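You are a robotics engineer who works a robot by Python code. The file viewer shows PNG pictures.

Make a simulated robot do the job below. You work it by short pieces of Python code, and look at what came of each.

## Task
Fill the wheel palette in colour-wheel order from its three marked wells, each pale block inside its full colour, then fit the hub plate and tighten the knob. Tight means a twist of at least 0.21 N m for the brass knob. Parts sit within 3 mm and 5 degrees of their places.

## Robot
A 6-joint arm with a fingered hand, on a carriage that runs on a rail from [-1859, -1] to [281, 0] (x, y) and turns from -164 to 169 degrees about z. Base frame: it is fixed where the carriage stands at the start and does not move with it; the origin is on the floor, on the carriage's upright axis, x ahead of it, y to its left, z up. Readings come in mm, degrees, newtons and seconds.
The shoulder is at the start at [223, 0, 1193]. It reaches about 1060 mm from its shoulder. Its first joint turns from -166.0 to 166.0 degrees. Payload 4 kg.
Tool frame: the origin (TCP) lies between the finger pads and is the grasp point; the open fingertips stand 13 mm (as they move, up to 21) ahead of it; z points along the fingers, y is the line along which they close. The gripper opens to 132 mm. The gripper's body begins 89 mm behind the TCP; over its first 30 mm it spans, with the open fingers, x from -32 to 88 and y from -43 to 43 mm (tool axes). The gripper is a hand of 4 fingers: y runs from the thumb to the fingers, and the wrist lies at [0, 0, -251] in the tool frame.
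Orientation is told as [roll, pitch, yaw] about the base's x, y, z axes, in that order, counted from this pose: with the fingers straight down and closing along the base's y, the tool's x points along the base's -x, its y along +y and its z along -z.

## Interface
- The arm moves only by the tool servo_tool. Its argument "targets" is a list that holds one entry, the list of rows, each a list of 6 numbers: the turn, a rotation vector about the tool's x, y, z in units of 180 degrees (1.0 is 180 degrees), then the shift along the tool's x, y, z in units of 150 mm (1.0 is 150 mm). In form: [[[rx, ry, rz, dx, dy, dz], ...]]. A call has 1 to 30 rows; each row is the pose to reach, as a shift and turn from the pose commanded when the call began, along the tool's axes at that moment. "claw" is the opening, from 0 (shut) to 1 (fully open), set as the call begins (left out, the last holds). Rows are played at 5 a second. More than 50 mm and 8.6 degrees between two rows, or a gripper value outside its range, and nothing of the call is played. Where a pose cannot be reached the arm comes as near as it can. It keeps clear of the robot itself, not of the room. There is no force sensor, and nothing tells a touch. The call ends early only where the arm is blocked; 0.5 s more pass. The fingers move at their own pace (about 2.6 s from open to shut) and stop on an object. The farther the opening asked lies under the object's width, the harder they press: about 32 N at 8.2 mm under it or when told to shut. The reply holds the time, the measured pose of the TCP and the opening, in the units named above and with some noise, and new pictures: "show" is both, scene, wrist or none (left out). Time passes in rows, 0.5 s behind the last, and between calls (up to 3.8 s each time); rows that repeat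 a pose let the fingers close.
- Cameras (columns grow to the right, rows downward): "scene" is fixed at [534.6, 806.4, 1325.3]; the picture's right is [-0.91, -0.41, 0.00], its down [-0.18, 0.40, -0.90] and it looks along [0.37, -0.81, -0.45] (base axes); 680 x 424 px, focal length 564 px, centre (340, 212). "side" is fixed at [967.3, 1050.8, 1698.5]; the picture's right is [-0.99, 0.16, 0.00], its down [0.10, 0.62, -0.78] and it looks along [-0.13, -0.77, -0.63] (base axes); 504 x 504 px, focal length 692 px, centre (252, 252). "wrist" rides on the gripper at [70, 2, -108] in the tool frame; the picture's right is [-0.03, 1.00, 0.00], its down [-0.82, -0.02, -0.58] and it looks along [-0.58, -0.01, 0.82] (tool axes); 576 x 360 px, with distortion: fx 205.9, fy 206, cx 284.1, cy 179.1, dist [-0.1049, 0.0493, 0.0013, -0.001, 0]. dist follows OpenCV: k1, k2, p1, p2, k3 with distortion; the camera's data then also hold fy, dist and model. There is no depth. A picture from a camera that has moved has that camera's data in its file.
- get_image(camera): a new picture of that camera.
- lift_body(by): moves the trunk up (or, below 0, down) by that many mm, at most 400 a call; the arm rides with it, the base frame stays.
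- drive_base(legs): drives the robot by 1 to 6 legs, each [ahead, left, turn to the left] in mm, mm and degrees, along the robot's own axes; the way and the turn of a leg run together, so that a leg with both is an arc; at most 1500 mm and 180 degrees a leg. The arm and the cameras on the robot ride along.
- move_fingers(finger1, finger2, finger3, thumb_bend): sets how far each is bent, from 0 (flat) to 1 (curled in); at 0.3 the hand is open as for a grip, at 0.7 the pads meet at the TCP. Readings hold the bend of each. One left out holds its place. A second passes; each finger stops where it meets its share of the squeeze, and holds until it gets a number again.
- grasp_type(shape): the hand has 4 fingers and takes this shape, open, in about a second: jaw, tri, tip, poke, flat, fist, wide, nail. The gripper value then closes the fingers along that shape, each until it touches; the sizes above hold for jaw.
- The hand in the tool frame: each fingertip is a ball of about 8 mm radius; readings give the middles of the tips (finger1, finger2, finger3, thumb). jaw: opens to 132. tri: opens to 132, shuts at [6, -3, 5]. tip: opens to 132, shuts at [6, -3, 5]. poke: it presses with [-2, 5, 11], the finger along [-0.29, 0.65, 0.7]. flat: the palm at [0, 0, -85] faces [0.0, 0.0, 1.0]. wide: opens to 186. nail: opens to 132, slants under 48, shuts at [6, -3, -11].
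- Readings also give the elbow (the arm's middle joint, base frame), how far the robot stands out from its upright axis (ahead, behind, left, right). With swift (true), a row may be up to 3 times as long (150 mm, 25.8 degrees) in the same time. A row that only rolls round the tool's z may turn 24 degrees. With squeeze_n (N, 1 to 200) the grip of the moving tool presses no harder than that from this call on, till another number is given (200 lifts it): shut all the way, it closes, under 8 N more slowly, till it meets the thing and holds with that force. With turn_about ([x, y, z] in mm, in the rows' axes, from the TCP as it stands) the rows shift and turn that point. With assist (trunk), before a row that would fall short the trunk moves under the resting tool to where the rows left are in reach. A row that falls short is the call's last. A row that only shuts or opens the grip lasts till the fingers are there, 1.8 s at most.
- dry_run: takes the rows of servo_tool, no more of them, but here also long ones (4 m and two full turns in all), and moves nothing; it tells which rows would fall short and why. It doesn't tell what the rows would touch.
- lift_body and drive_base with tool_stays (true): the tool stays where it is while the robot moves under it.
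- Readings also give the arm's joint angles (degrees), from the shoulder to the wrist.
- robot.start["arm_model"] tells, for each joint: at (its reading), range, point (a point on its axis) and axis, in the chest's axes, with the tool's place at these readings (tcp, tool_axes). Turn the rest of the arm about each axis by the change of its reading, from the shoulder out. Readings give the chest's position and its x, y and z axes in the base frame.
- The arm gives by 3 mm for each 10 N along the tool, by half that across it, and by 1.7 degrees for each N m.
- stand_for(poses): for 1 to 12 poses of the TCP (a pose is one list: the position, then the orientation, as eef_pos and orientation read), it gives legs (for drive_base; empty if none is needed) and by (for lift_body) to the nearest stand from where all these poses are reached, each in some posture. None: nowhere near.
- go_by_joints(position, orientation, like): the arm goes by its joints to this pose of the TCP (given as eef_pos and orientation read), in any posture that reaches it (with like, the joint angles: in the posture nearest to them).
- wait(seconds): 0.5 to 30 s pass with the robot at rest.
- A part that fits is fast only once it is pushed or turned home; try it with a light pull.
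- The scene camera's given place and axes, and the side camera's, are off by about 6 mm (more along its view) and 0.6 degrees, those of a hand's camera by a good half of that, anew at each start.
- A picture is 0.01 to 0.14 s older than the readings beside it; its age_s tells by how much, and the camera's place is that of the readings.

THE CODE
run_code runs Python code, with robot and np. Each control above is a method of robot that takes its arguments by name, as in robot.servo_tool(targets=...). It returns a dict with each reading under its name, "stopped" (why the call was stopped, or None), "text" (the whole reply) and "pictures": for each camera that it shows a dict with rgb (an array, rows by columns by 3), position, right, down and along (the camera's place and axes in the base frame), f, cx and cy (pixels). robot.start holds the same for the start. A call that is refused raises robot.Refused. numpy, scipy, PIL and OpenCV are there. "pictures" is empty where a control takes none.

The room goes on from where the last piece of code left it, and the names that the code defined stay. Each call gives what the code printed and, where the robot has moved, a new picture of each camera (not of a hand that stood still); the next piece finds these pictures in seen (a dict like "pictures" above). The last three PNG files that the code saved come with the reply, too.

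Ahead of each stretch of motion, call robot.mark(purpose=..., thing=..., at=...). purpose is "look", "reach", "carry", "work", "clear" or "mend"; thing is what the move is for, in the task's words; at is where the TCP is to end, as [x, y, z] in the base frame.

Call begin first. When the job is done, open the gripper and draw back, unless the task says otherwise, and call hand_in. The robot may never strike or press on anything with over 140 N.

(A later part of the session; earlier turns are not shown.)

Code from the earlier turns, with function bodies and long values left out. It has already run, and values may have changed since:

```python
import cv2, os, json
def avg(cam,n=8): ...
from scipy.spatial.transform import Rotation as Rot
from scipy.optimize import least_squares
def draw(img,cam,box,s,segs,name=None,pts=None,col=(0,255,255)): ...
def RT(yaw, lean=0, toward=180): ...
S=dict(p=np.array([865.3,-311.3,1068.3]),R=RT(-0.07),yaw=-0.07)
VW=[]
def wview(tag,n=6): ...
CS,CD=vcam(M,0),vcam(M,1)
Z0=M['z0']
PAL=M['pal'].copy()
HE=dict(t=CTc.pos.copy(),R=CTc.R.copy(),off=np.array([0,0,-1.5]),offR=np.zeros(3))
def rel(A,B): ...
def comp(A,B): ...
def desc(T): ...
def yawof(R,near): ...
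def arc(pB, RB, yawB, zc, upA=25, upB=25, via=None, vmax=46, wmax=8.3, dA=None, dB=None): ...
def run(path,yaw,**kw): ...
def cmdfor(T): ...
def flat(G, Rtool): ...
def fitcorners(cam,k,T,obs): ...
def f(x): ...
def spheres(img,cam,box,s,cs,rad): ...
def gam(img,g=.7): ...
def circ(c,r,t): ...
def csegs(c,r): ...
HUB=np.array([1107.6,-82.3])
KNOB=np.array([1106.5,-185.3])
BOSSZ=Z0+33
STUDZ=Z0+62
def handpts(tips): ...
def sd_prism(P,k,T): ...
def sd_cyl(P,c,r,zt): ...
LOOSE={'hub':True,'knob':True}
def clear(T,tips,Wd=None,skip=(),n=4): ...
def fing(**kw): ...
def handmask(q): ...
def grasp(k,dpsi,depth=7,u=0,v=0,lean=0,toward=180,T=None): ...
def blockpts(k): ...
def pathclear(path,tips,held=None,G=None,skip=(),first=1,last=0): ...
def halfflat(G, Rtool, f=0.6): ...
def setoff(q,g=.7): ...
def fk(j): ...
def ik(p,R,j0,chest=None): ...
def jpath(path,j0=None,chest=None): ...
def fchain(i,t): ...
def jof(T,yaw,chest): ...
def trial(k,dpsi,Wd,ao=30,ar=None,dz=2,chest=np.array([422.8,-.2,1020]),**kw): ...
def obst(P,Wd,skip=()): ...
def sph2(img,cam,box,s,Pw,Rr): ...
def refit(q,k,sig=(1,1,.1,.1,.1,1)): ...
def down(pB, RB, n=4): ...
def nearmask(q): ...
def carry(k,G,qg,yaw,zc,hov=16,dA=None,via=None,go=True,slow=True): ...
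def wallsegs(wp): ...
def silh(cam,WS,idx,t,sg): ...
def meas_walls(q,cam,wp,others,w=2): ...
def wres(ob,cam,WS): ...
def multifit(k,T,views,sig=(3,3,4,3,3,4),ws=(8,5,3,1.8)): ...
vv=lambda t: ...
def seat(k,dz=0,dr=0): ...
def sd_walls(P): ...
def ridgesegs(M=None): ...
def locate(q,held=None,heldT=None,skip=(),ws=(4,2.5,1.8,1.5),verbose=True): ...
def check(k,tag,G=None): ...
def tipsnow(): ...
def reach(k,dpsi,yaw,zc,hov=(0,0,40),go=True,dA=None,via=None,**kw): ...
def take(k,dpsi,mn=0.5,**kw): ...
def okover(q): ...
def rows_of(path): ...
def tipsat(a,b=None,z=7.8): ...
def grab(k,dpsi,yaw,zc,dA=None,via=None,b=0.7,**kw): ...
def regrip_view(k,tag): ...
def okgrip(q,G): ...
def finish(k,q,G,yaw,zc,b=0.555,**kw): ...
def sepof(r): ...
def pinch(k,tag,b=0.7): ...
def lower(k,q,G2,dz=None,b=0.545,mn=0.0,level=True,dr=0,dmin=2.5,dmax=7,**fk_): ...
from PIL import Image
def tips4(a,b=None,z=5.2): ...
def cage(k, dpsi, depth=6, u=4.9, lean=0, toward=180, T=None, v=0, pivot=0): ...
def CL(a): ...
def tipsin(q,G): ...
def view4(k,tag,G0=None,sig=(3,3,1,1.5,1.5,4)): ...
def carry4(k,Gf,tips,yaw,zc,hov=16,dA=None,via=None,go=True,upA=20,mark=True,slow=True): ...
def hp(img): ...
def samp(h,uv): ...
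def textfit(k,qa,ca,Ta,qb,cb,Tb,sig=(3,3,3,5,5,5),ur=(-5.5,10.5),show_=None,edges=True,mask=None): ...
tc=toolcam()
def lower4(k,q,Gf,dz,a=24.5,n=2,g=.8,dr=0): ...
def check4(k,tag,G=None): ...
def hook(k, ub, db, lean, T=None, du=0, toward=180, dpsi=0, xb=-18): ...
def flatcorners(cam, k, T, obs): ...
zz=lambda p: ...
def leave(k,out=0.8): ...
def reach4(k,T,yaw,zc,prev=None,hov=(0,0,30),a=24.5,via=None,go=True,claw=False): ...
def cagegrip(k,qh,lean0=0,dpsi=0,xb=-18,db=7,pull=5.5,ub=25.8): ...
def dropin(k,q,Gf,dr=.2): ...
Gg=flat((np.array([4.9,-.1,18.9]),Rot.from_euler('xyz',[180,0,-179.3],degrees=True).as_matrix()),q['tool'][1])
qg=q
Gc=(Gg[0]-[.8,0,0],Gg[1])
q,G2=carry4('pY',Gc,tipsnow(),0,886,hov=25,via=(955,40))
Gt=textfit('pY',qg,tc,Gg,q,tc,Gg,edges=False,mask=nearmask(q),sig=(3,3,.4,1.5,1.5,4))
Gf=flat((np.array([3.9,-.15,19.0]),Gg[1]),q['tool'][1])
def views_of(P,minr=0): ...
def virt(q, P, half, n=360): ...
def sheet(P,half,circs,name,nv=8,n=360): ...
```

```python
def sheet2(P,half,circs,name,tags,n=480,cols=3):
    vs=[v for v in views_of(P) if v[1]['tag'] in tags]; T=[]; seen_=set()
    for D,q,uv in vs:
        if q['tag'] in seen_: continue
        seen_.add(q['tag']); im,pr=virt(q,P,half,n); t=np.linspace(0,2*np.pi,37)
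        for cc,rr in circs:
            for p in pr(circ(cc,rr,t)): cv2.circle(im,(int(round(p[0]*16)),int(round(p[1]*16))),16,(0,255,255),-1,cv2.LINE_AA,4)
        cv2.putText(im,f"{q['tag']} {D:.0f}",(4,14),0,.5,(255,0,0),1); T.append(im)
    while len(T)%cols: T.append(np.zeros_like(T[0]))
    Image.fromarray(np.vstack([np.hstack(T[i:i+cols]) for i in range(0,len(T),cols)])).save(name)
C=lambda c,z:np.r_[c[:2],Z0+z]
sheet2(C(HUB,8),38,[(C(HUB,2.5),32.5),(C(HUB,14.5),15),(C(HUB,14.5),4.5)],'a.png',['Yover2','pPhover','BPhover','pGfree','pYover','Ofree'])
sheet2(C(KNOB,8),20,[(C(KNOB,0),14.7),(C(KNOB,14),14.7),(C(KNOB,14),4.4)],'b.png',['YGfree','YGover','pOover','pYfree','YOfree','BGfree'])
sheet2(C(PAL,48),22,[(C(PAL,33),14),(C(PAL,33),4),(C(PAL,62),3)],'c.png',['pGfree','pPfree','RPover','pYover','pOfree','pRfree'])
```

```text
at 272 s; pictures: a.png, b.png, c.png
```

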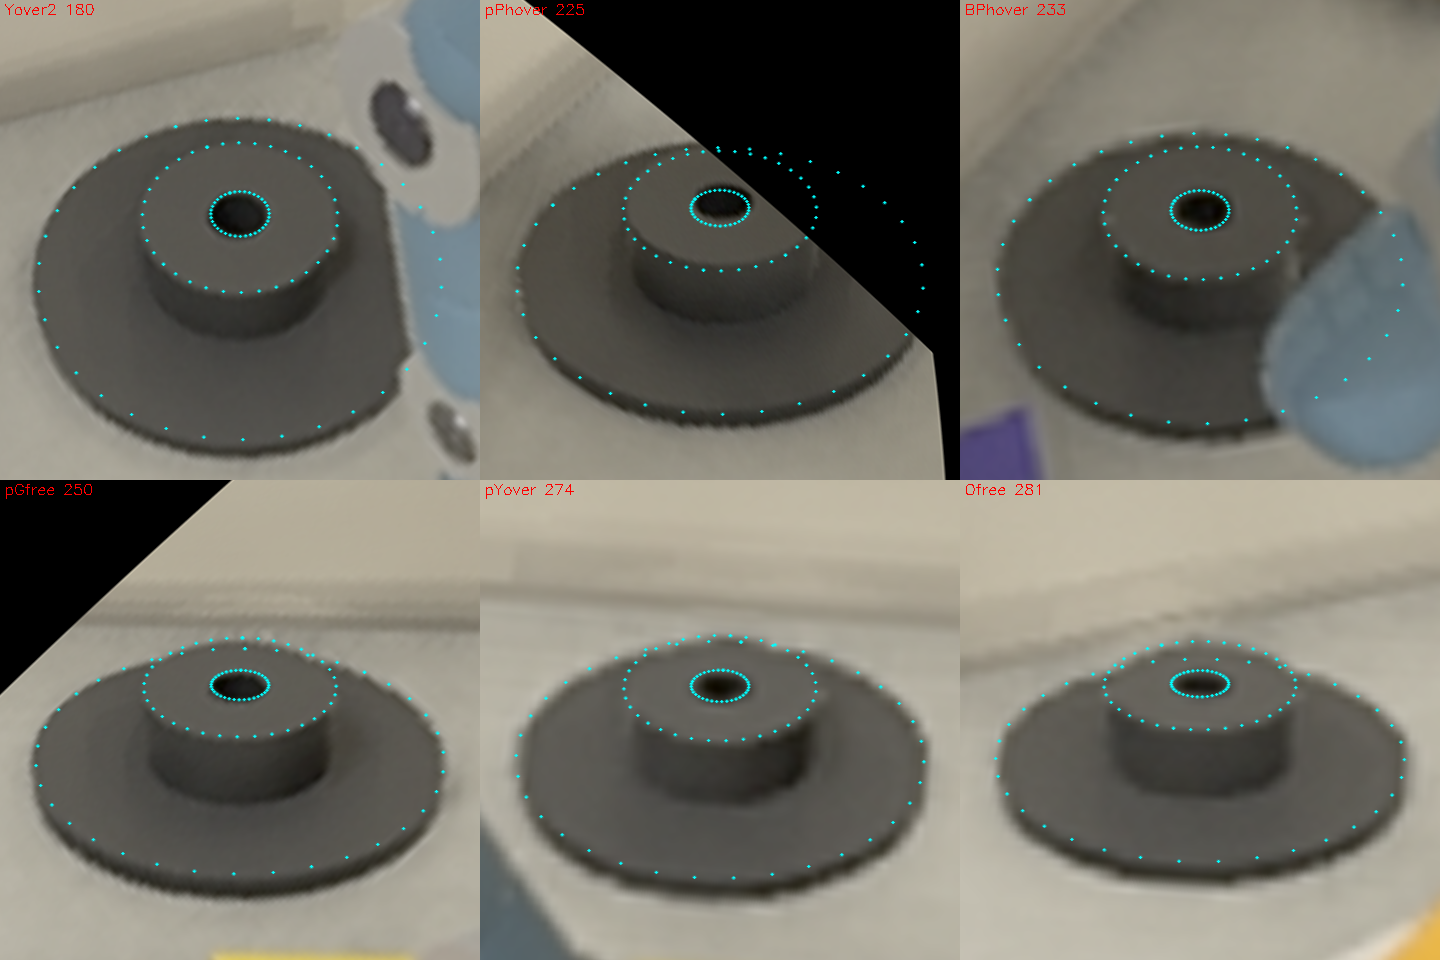

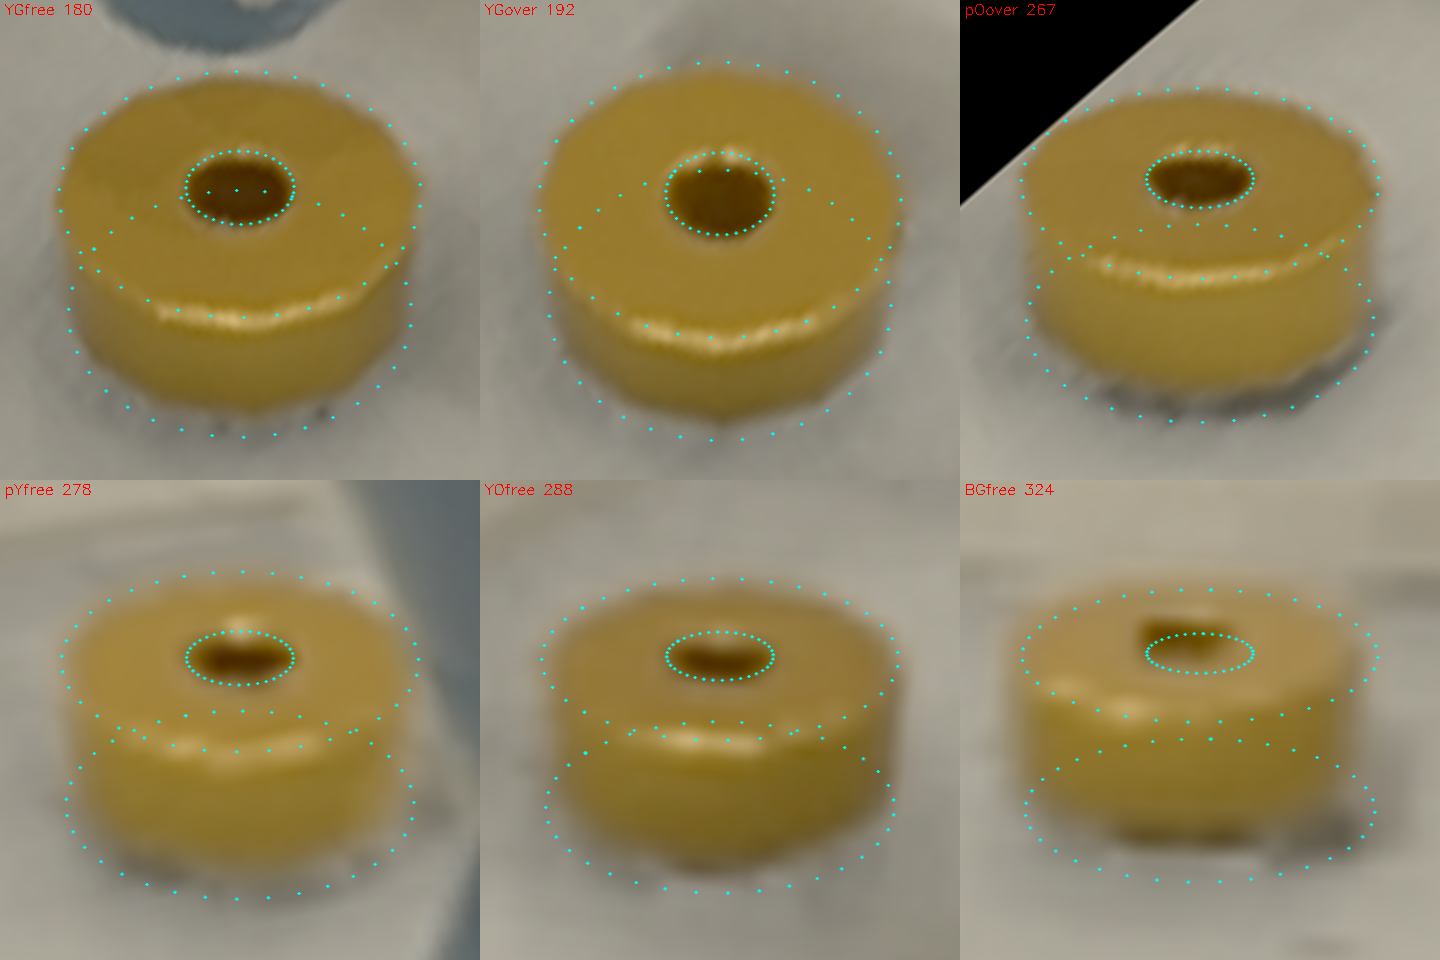

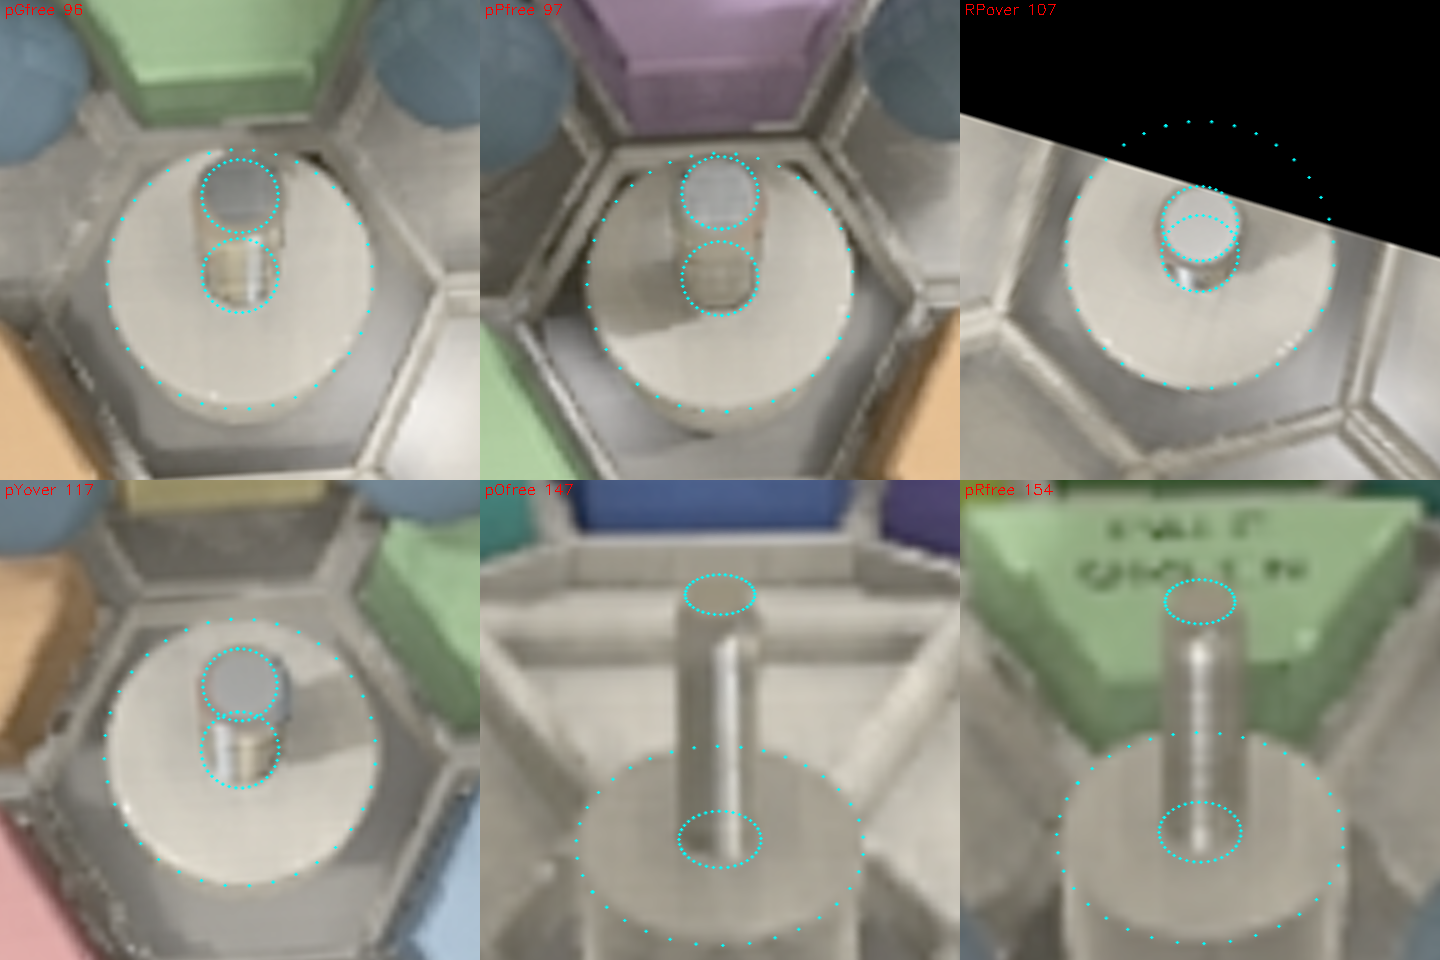

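```python
def ring(c,zt,lean=0,dx=0,yaw=0,tz=4.8):
    # the four tips round c; the lower (camera-side) pair has its middles zt over the table
    R=RT(yaw,lean,180); p=np.r_[c[0]+dx,c[1],0.]-R@np.array([0,0,tz]); p[2]=Z0+zt-(R@np.array([18,0,tz]))[2]; return (p,R)
HE['off']=np.array([-0.3,0.5,-0.3])
T=ring(HUB,10.8,4.2); print(T[0],clear(T,tips4(18.5,z=4.8),n=4))
pB_,RB_=cmdfor(T); path=arc(pB_+[-3,0,24],RB_,0,868,upA=10,upB=3); print(len(path),pathclear(path,tips4(21),first=1))
robot.mark(purpose='reach',thing='hub plate',at=[float(v) for v in pB_])
r=run(path,yawof(RB_,0),claw=CL(18.5))
q=wview('hubhover',4); q['mask']=handmask(q); c=locate(q)
segs=csegs(C(HUB,2.3),33)+csegs(C(HUB,14.3),15)+csegs(C(HUB,14.3),4.5)+csegs(C(KNOB,14),15)
draw(gam(q['img'],.55),c,(130,50,380,230),5,segs,'a.png');
```

```text
[1107.25  -82.3   819.79] [(0.0, 'hub', 'thd'), (3.0, 'table', 'thd'), (5.3, 'wall', 'box'), (33.6, 'pal', 'thd')]
9 (8.0, 'wall', 'box', 8)
t 274.2 rows 9 stop None cmd [1104.55  -82.8   844.09] err [-1.15  0.8  -0.49] [0.1  0.15 0.21] j [7.9, 38.3, 0.0, 96.6, 0.9, 41.3, -98.7] tips [[18.0, 18.8, 5.0], [-18.3, 17.5, 5.1], [-18.8, -17.4, 5.5], [17.7, -18.4, 5.7]] [0.64, 0.64, 0.64, 0.64] 19.8
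cam in cmd tool [  71.76    2.76 -108.65] [-0.08  0.14 -0.15]
hubhover n 84 med 0.15 tool-cmd [-0.03  0.85  0.38] [-0.03 -0.18  0.19]
at 274 s; pictures: scene, wrist, side, a.png
```

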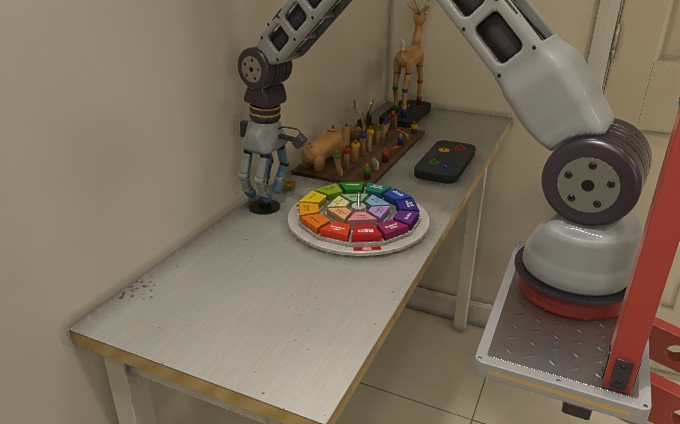

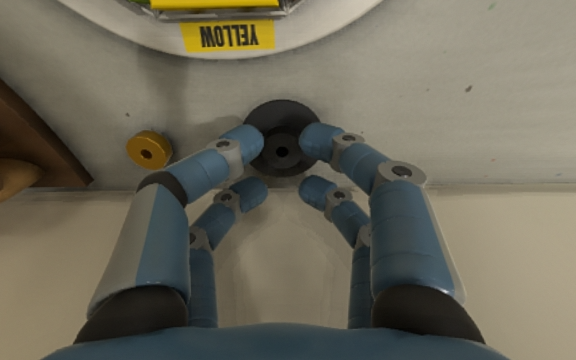

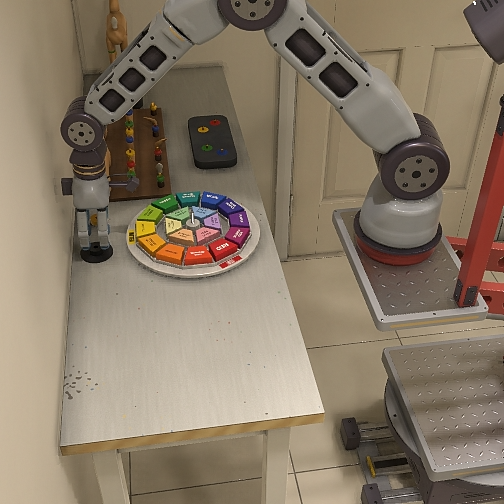

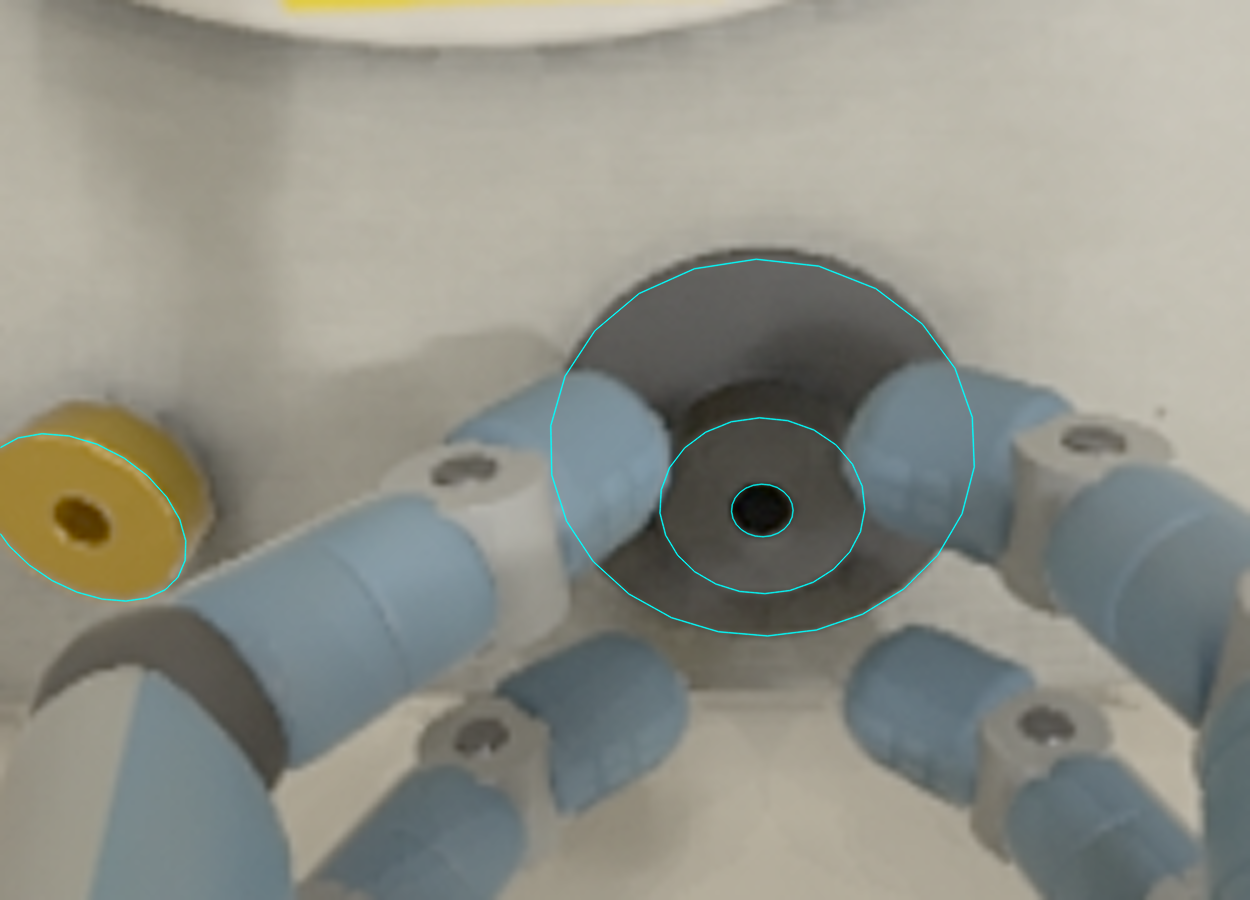

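```python
qhub=q; setoff(q,.6); print(HE['off'])
T1=ring(HUB,10.8,4.2,tz=5.2); p1,R1=cmdfor(T1)
r=run(down(p1,R1,4),S['yaw'])
Ts=[ring(HUB,10.8+.3*s,4.2*(1-s),dx=-11*s,tz=5.2-1.2*s) for s in(.15,.5,.85,1)]
print([clear(t,tips4(16,z=4.4),skip=['hub'],n=1) for t in Ts])
r=run([cmdfor(t) for t in Ts],S['yaw'],claw=CL(14.8))
q=wview('hubslid',4); q['mask']=handmask(q); c=locate(q)
def rsegs(kind,T):
    L={'hub':[(0,33),(2.3,33),(14.3,15),(14.3,4.5)],'knob':[(3,14.8),(14,14.8),(14,4.3)]}[kind]
    return [(T[0]+T[1]@a,T[0]+T[1]@b) for z,r_ in L for a,b in csegs(np.array([0,0,z]),r_)]
Gh=rel(q['tool'],(np.r_[q['tool'][0][:2],Z0],np.eye(3))); print(desc(Gh))
draw(gam(q['img'],.55),tc,(200,90,380,230),6,rsegs('hub',Gh),'a.png',pts=np.array(tipsnow()));
```

```text
[-0.14  0.71  0.11]
t 275.4 rows 4 stop None cmd [1107.36  -83.01  820.08] err [-0.46 -0.39 -0.18] [0.1  0.15 0.21] j [8.0, 40.6, 0.0, 96.7, 1.0, 38.9, -98.9] tips [[18.0, 18.8, 5.0], [-18.3, 17.5, 5.1], [-18.8, -17.4, 5.5], [17.7, -18.4, 5.7]] [0.64, 0.64, 0.64, 0.64] 19.8
[[(3.7, 'table', 'thd')], [(3.4, 'table', 'thd')], [(3.1, 'table', 'thd')], [(3.0, 'table', 'f1d')]]
t 276.7 rows 4 stop None cmd [1096.74  -83.01  817.87] err [-0.64 -0.99  1.13] [ 0.1  -0.35  0.  ] j [7.8, 41.4, 0.0, 95.3, 0.0, 43.2, -97.9] tips [[18.0, 8.1, 2.9], [-18.9, 9.2, 3.6], [-17.7, -8.7, 3.5], [19.4, -10.8, 3.8]] [0.7, 0.7, 0.7, 0.67] 10.6
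cam in cmd tool [  71.23    1.39 -108.64] [ 0.   -0.39 -0.05]
hubslid n 112 med 0.18 tool-cmd [0.15 0.18 0.33] [-0.08 -0.18  0.17]
[   0.01    0.02   15.32 -179.92   -0.03 -179.93]
at 277 s; pictures: scene, wrist, side, a.png
```

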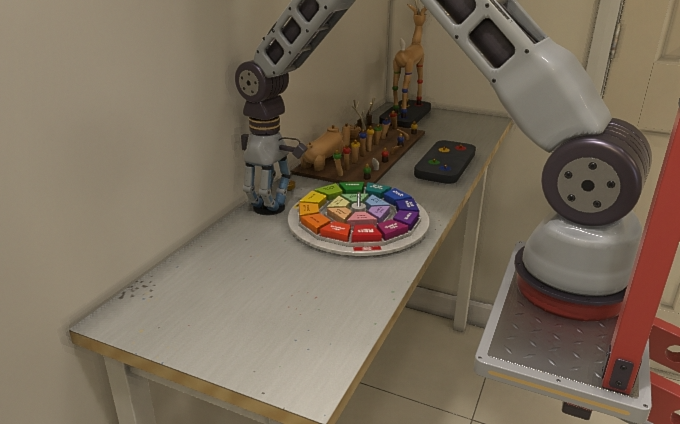

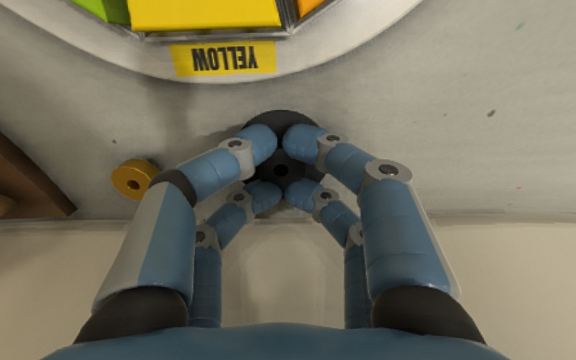

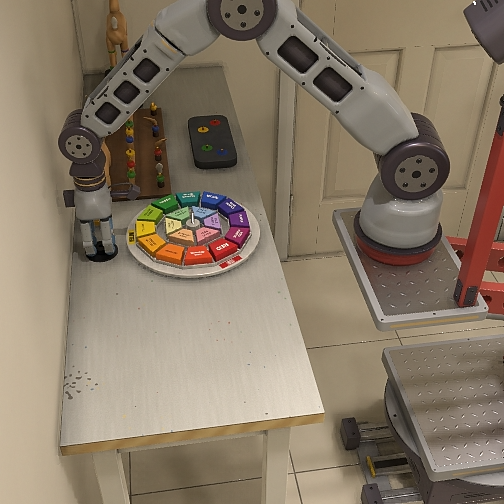

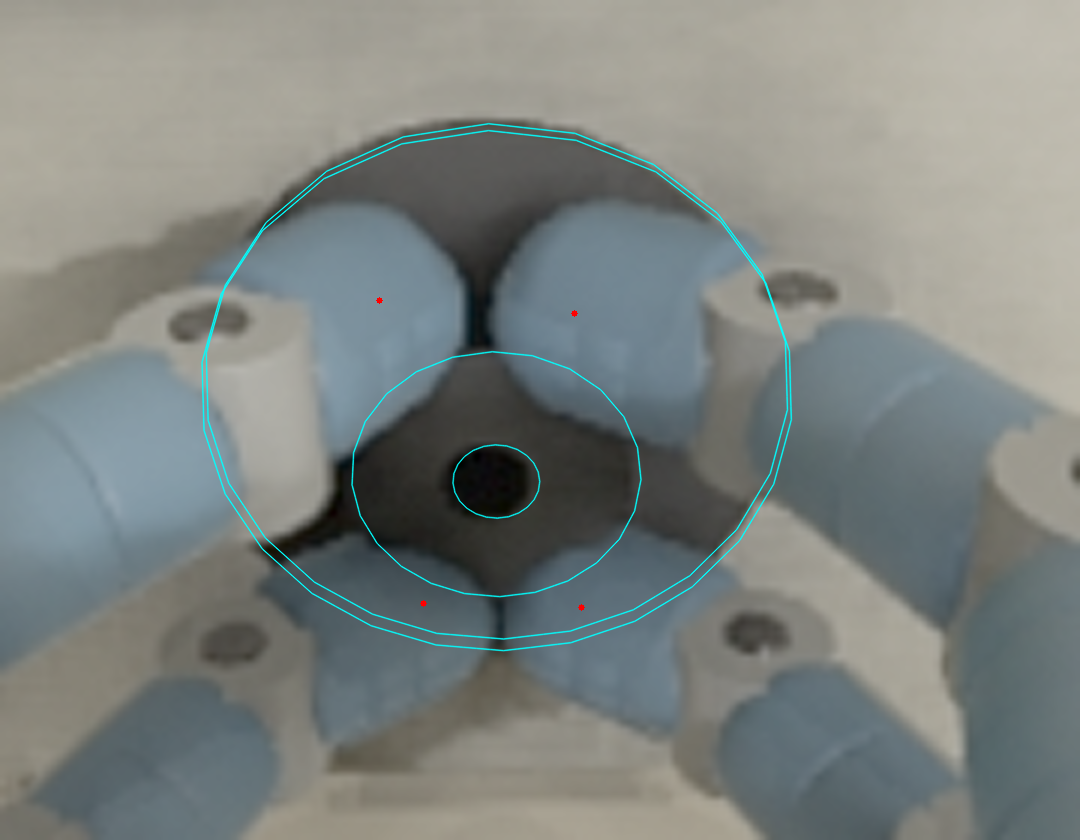

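```python
def hole(q,guess,cam=None,rad=9,dark=.55):
    g=q['img'].astype(float).mean(2); s=8; x0,y0=int(guess[0])-14,int(guess[1])-14
    z=cv2.resize(g[y0:y0+29,x0:x0+29],None,fx=s,fy=s,interpolation=cv2.INTER_CUBIC); yy,xx=np.mgrid[:z.shape[0],:z.shape[1]]; X=(xx+.5)/s-.5+x0; Y=(yy+.5)/s-.5+y0
    c=np.array(guess,float)
    for it in range(4):
        d=np.hypot(X-c[0],(Y-c[1])*1.15); lo=np.percentile(z[d<5],20); hi=np.median(z[(d>rad)&(d<rad+2)]); m=(z<lo+(hi-lo)*dark)&(d<rad+.5); c=np.array([X[m].mean(),Y[m].mean()])
    return c,(np.ptp(X[m])+1/s,np.ptp(Y[m])+1/s)
def onz(cam,uv,z):
    s=least_squares(lambda x:cam.proj(np.array([[x[0],x[1],z]]))[0]-uv,np.r_[0,0] if abs(z)<200 else cam.pos[:2]); return np.r_[s.x,z]
c0,sz=hole(qhub,qhub['loc'].proj(C(HUB,14.3)[None])[0],rad=7); print('hover',onz(qhub['loc'],c0,Z0+14.3),sz)
qgh=q; c1,sz=hole(q,(281.5,170)); print('grip',c1,sz,onz(tc,c1,1.0))
robot.mark(purpose='carry',thing='hub plate',at=[float(PAL[0]),float(PAL[1]),float(BOSSZ+15.3)])
r=run([(S['p']+[0,0,.5],S['R']),(S['p']+[-.5,0,3],S['R']),(S['p']+[-1.5,0,8],S['R'])],S['yaw'],claw=0.02)
q=wview('hublift',4); q['mask']=handmask(q); c=locate(q); c2,sz=hole(q,c1); print('lift',c2,sz,onz(tc,c2,1.0))
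draw(gam(q['img'],.55),tc,(200,90,380,230),6,rsegs('hub',Gh),'a.png',pts=np.array(tipsnow()));
```

```text
hover [1107.27  -82.5   817.18] (np.float64(12.75), np.float64(10.5))
grip [280.35 170.15] (np.float64(15.25), np.float64(12.5)) [-0.16 -1.18  1.  ]
t 277.9 rows 3 stop None cmd [1095.24  -83.01  825.87] err [-1.34  1.21 -0.27] [ 0.1  -0.35 -0.1 ] j [7.8, 40.6, 0.0, 95.6, 0.0, 43.7, -97.8] tips [[17.8, 6.1, 1.9], [-17.9, 3.5, 2.2], [-18.1, -3.8, 3.3], [18.5, -6.6, 2.7]] [0.71, 0.72, 0.72, 0.71] 3.5
cam in cmd tool [  71.62    2.59 -106.14] [-0.01 -0.3  -0.13]
hublift n 109 med 0.15 tool-cmd [-0.54  0.97 -1.18] [ 0.01 -0.14  0.14]
lift [280.89 170.86] (np.float64(15.5), np.float64(15.0)) [-0.69 -0.86  1.  ]
at 278 s; pictures: scene, wrist, side, a.png
```

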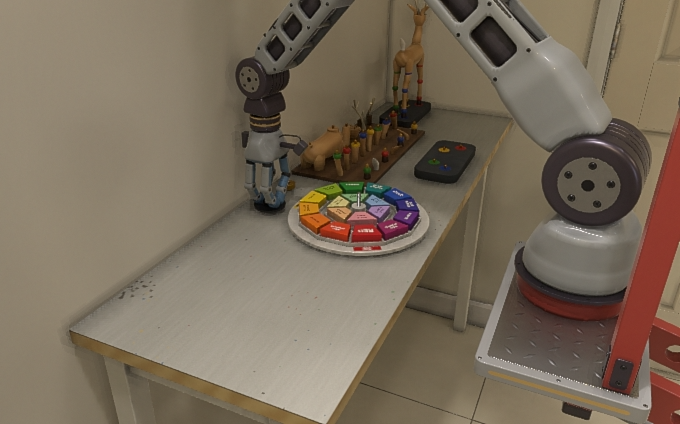

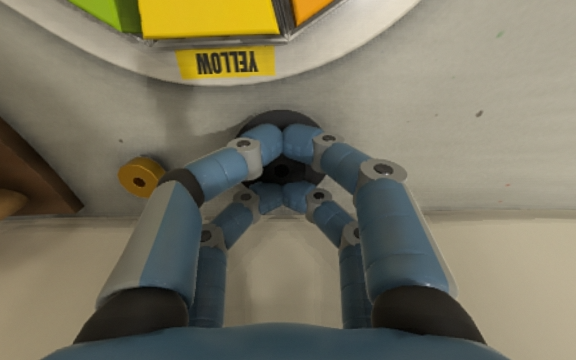

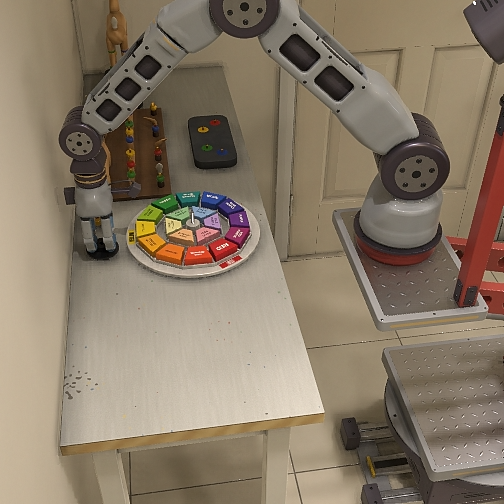

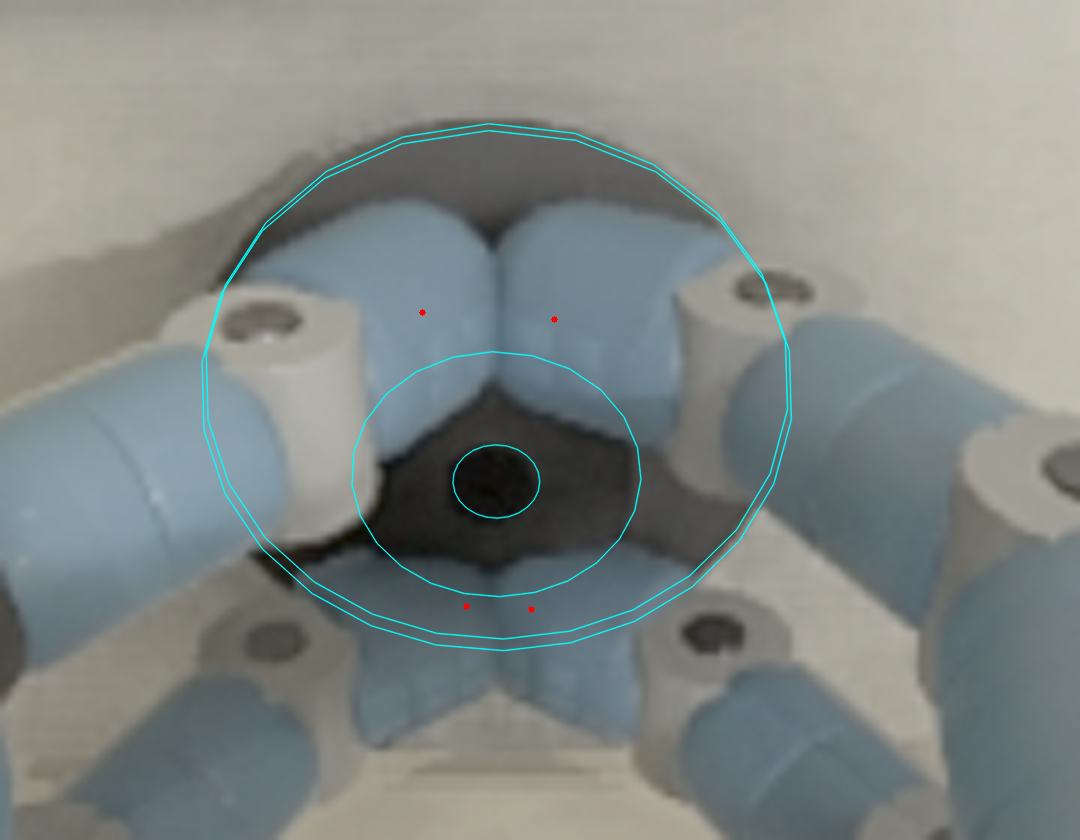

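```python
LOOSE['hub']=False
HE['off']=np.array([-0.3,0.3,-0.5])
Gh=(np.array([-.15,-.75,15.3]),Gh[1])
def over(G,z,yaw=0):   # commanded pose that puts the part's axis on the stud, its underside z over the table
    R=RT(yaw); return cmdfor((C(PAL,z)-R@G[0],R))
pB_,RB_=over(Gh,68); path=arc(pB_,RB_,0,pB_[2]+6,upA=14,upB=2,dA=(-.2,0,1))
for p,_ in path: print(p.round(1),'disc-stud gap',round(np.linalg.norm(p[:2]-PAL[:2])-37.5,1),'underside',round(p[2]-15.3-Z0,1))
assert all(np.linalg.norm(p[:2]-PAL[:2])>55 or p[2]-15.3-Z0>66 for p,_ in path)
r=run(path,0)
q=wview('hubover',6); q['mask']=handmask(q)
def discmask(q,G,r_=35):
    mk=q['mask'].astype(np.uint8); P=np.vstack([circ(np.array([0,0,z]),r_,np.linspace(0,6.28,40)) for z in(0,3)])@G[1].T+G[0]
    cv2.fillConvexPoly(mk,cv2.convexHull(tc.proj(P).astype(np.int32)),1); return mk>0
q['mask']=discmask(q,Gh); c=locate(q); c2,sz=hole(q,c1); print(c2,sz,onz(tc,c2,1.0)); Tb=comp(q['tool'],Gh); print(desc(Tb)[:3]-C(PAL,68),desc(Tb)[3:])
draw(gam(q['img'],.55),c,(200,90,380,230),6,rsegs('hub',Tb),'a.png')
sc=avg('scene',8); sd=avg('side',8); segs=rsegs('hub',Tb)[:24]+csegs(C(PAL,62),3)[::2]
a=draw(gam(sc['img']),CS,(325,165,395,215),12,segs); b=draw(gam(sd['img']),CD,(158,185,228,235),12,segs); Image.fromarray(np.hstack([a,b])).save('b.png')
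```

```text
[1093.4  -83.   835.1] disc-stud gap 151.1 underside 16.9
[1088.5  -83.2  853.3] disc-stud gap 146.2 underside 35.1
[1072.1  -85.   875.8] disc-stud gap 129.8 underside 57.6
[1038.4  -89.6  890.5] disc-stud gap 95.7 underside 72.3
[999.6 -95.3 892.7] disc-stud gap 56.5 underside 74.5
[ 967.2 -100.1  892.7] disc-stud gap 23.8 underside 74.5
[ 941.6 -103.9  892.3] disc-stud gap -2.1 underside 74.2
[ 922.7 -106.8  891.6] disc-stud gap -21.3 underside 73.4
[ 910.3 -108.6  890.3] disc-stud gap -33.7 underside 72.1
[ 906.8 -109.1  886.7] disc-stud gap -37.0 underside 68.5
t 280.3 rows 10 stop None cmd [ 906.82 -109.14  886.68] err [-1.52 -1.56 -1.48] [ 0.2   0.25 -0.  ] j [15.3, 17.3, 0.0, 126.5, 0.2, 36.6, -105.5] tips [[17.6, 8.9, 4.8], [-17.5, 9.0, 5.1], [-18.5, -8.0, 3.5], [19.1, -10.0, 4.4]] [0.7, 0.7, 0.7, 0.69] 3.0
cam in cmd tool [  71.4     0.12 -107.83] [-0.23  0.19  0.07]
hubover n 673 med 0.17 tool-cmd [-0.29 -0.91 -1.34] [0.26 0.05 0.14]
[272.66 169.14] (np.float64(16.25), np.float64(16.5)) [ 0.69 -5.92  1.  ]
[-0.05 -1.14 -0.84] [ 0.34  0.23 -0.03]
at 280 s; pictures: scene, wrist, side, a.png, b.png
```

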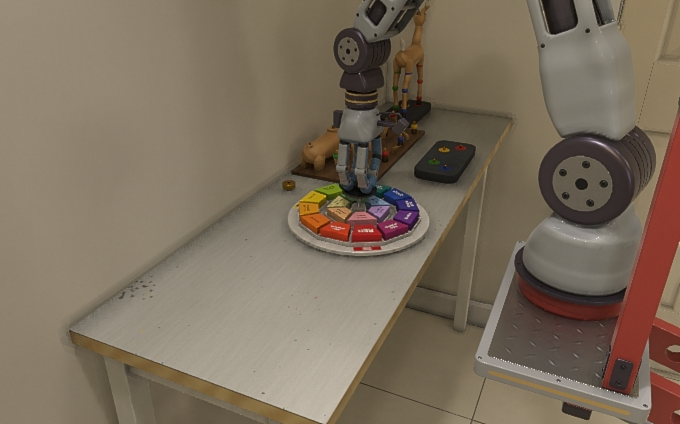

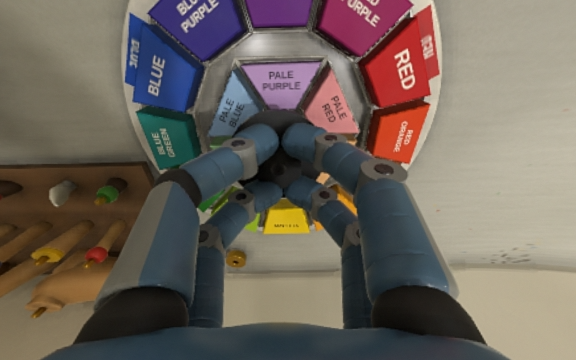

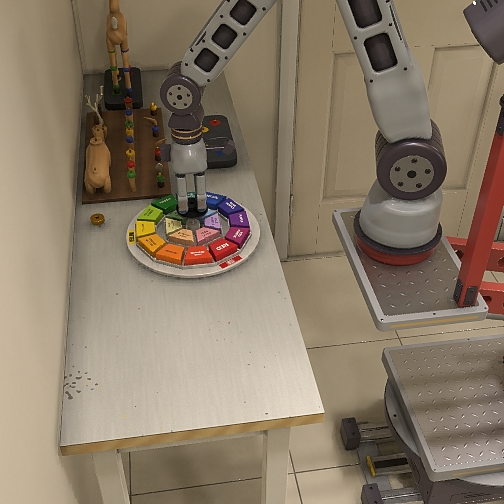

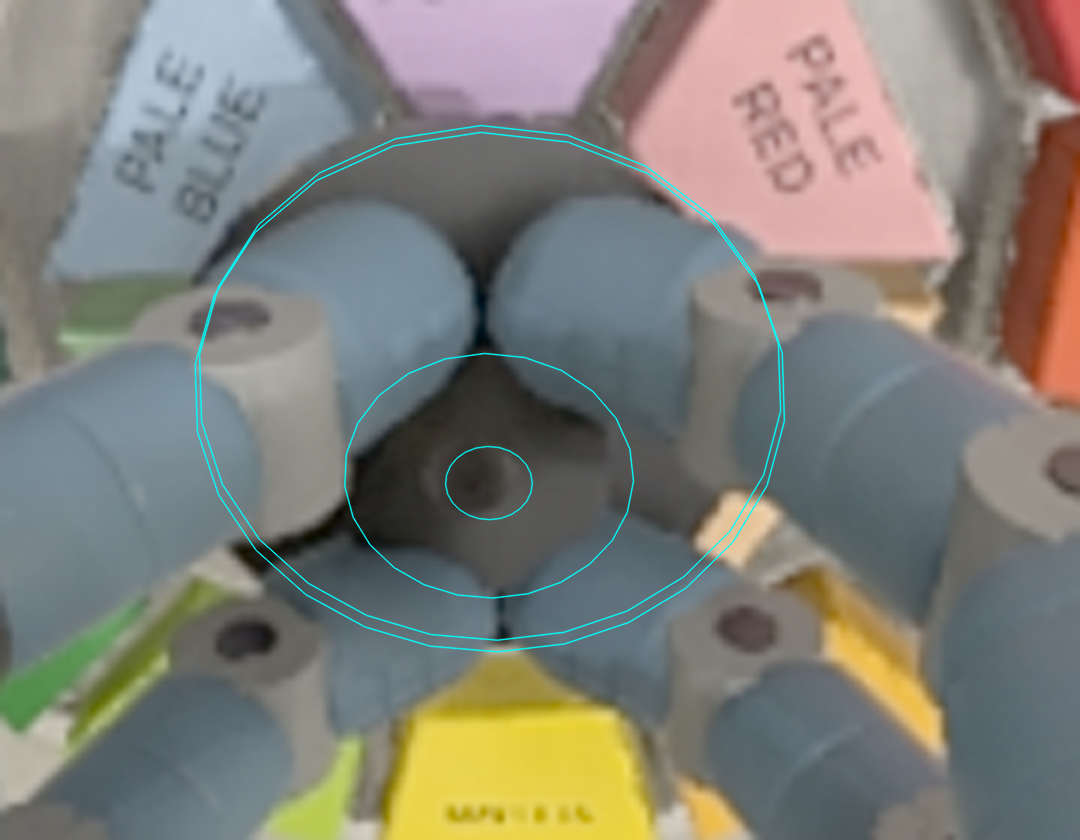

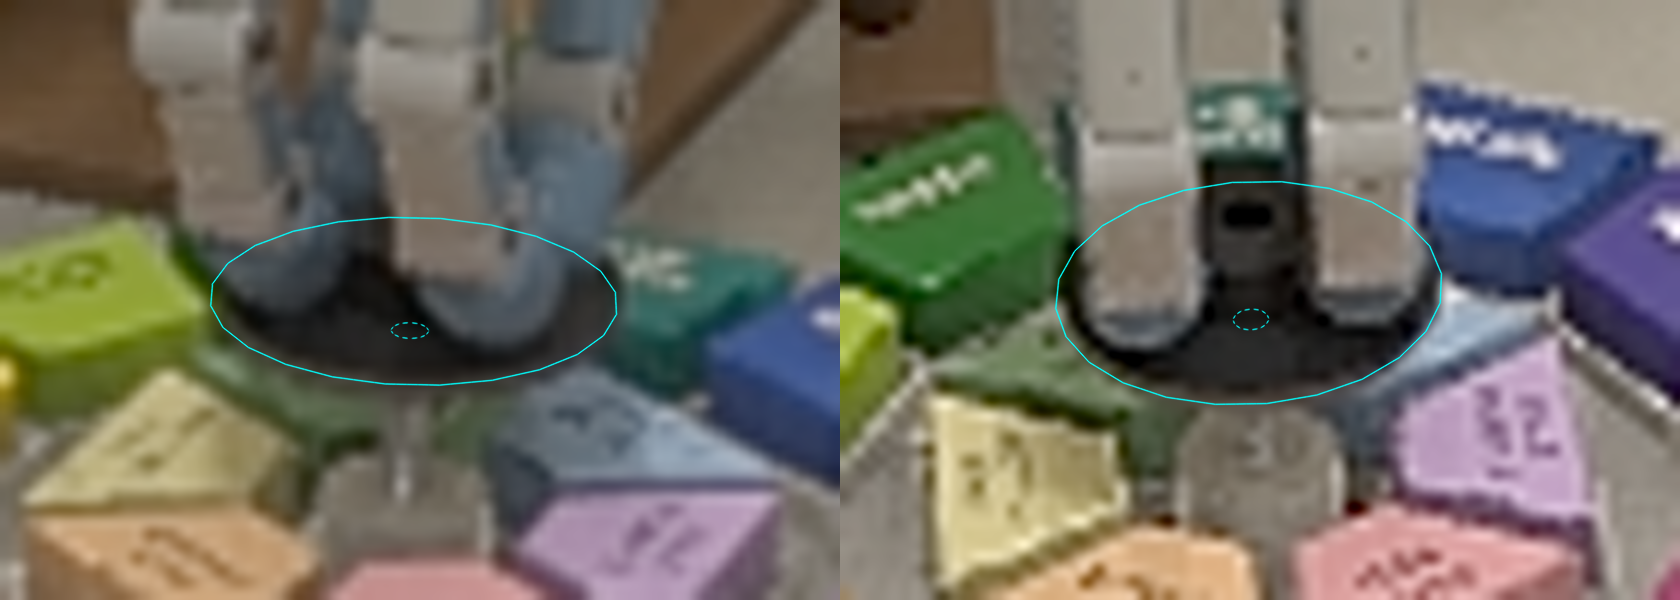

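```python
qo=q; q2=avg('wrist',24); img=q2['img']; qo['img24']=img
def stretch(img,lo,hi): return (np.clip((img.astype(float)-lo)/(hi-lo),0,1)**.8*255).astype(np.uint8)
print(img[165:176,268:290].mean(2).round(0))
draw(stretch(img,5,70),tc,(240,140,320,200),14,[],'a.png')
draw(gam(img,.7),tc,(215,95,345,200),10,[],'b.png');
```

```text
[[10. 10. 11. 14. 19. 19. 18. 17. 15. 13. 13. 13. 15. 18. 21. 24. 26. 22. 19. 19. 20. 19.]
 [10. 10. 12. 15. 21. 19. 17. 15. 14. 13. 12. 12. 14. 17. 20. 26. 35. 28. 22. 22. 22. 23.]
 [ 9. 10. 12. 17. 22. 20. 17. 15. 13. 13. 12. 11. 12. 15. 18. 24. 35. 35. 31. 26. 26. 26.]
 [ 9. 10. 17. 23. 22. 18. 16. 14. 12. 12. 11. 10. 11. 13. 16. 21. 31. 36. 33. 28. 28. 29.]
 [10. 10. 18. 25. 22. 19. 15. 13. 11. 11. 10. 10. 11. 12. 15. 22. 30. 34. 34. 31. 31. 31.]
 [11. 10. 16. 23. 23. 19. 15. 12. 11. 10.  9. 10. 12. 13. 16. 22. 29. 32. 34. 33. 33. 33.]
 [10. 10. 15. 20. 24. 20. 16. 13. 12. 10.  8.  9. 13. 15. 17. 22. 28. 33. 35. 34. 34. 34.]
 [10. 10. 11. 16. 22. 19. 15. 13. 12. 12. 11. 12. 14. 13. 17. 22. 30. 34. 36. 36. 36. 35.]
 [10. 10. 10. 13. 18. 17. 15. 13. 13. 13. 12. 13. 13. 13. 18. 26. 34. 36. 36. 36. 36. 36.]
 [10. 10. 11. 12. 14. 17. 17. 15. 14. 13. 14. 14. 16. 18. 25. 32. 36. 37. 37. 37. 37. 36.]
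 [10. 11. 11. 12. 14. 17. 18. 19. 18. 18. 19. 23. 27. 33. 36. 37. 37. 37. 38. 38. 37. 36.]]
at 280 s; pictures: a.png, b.png
```

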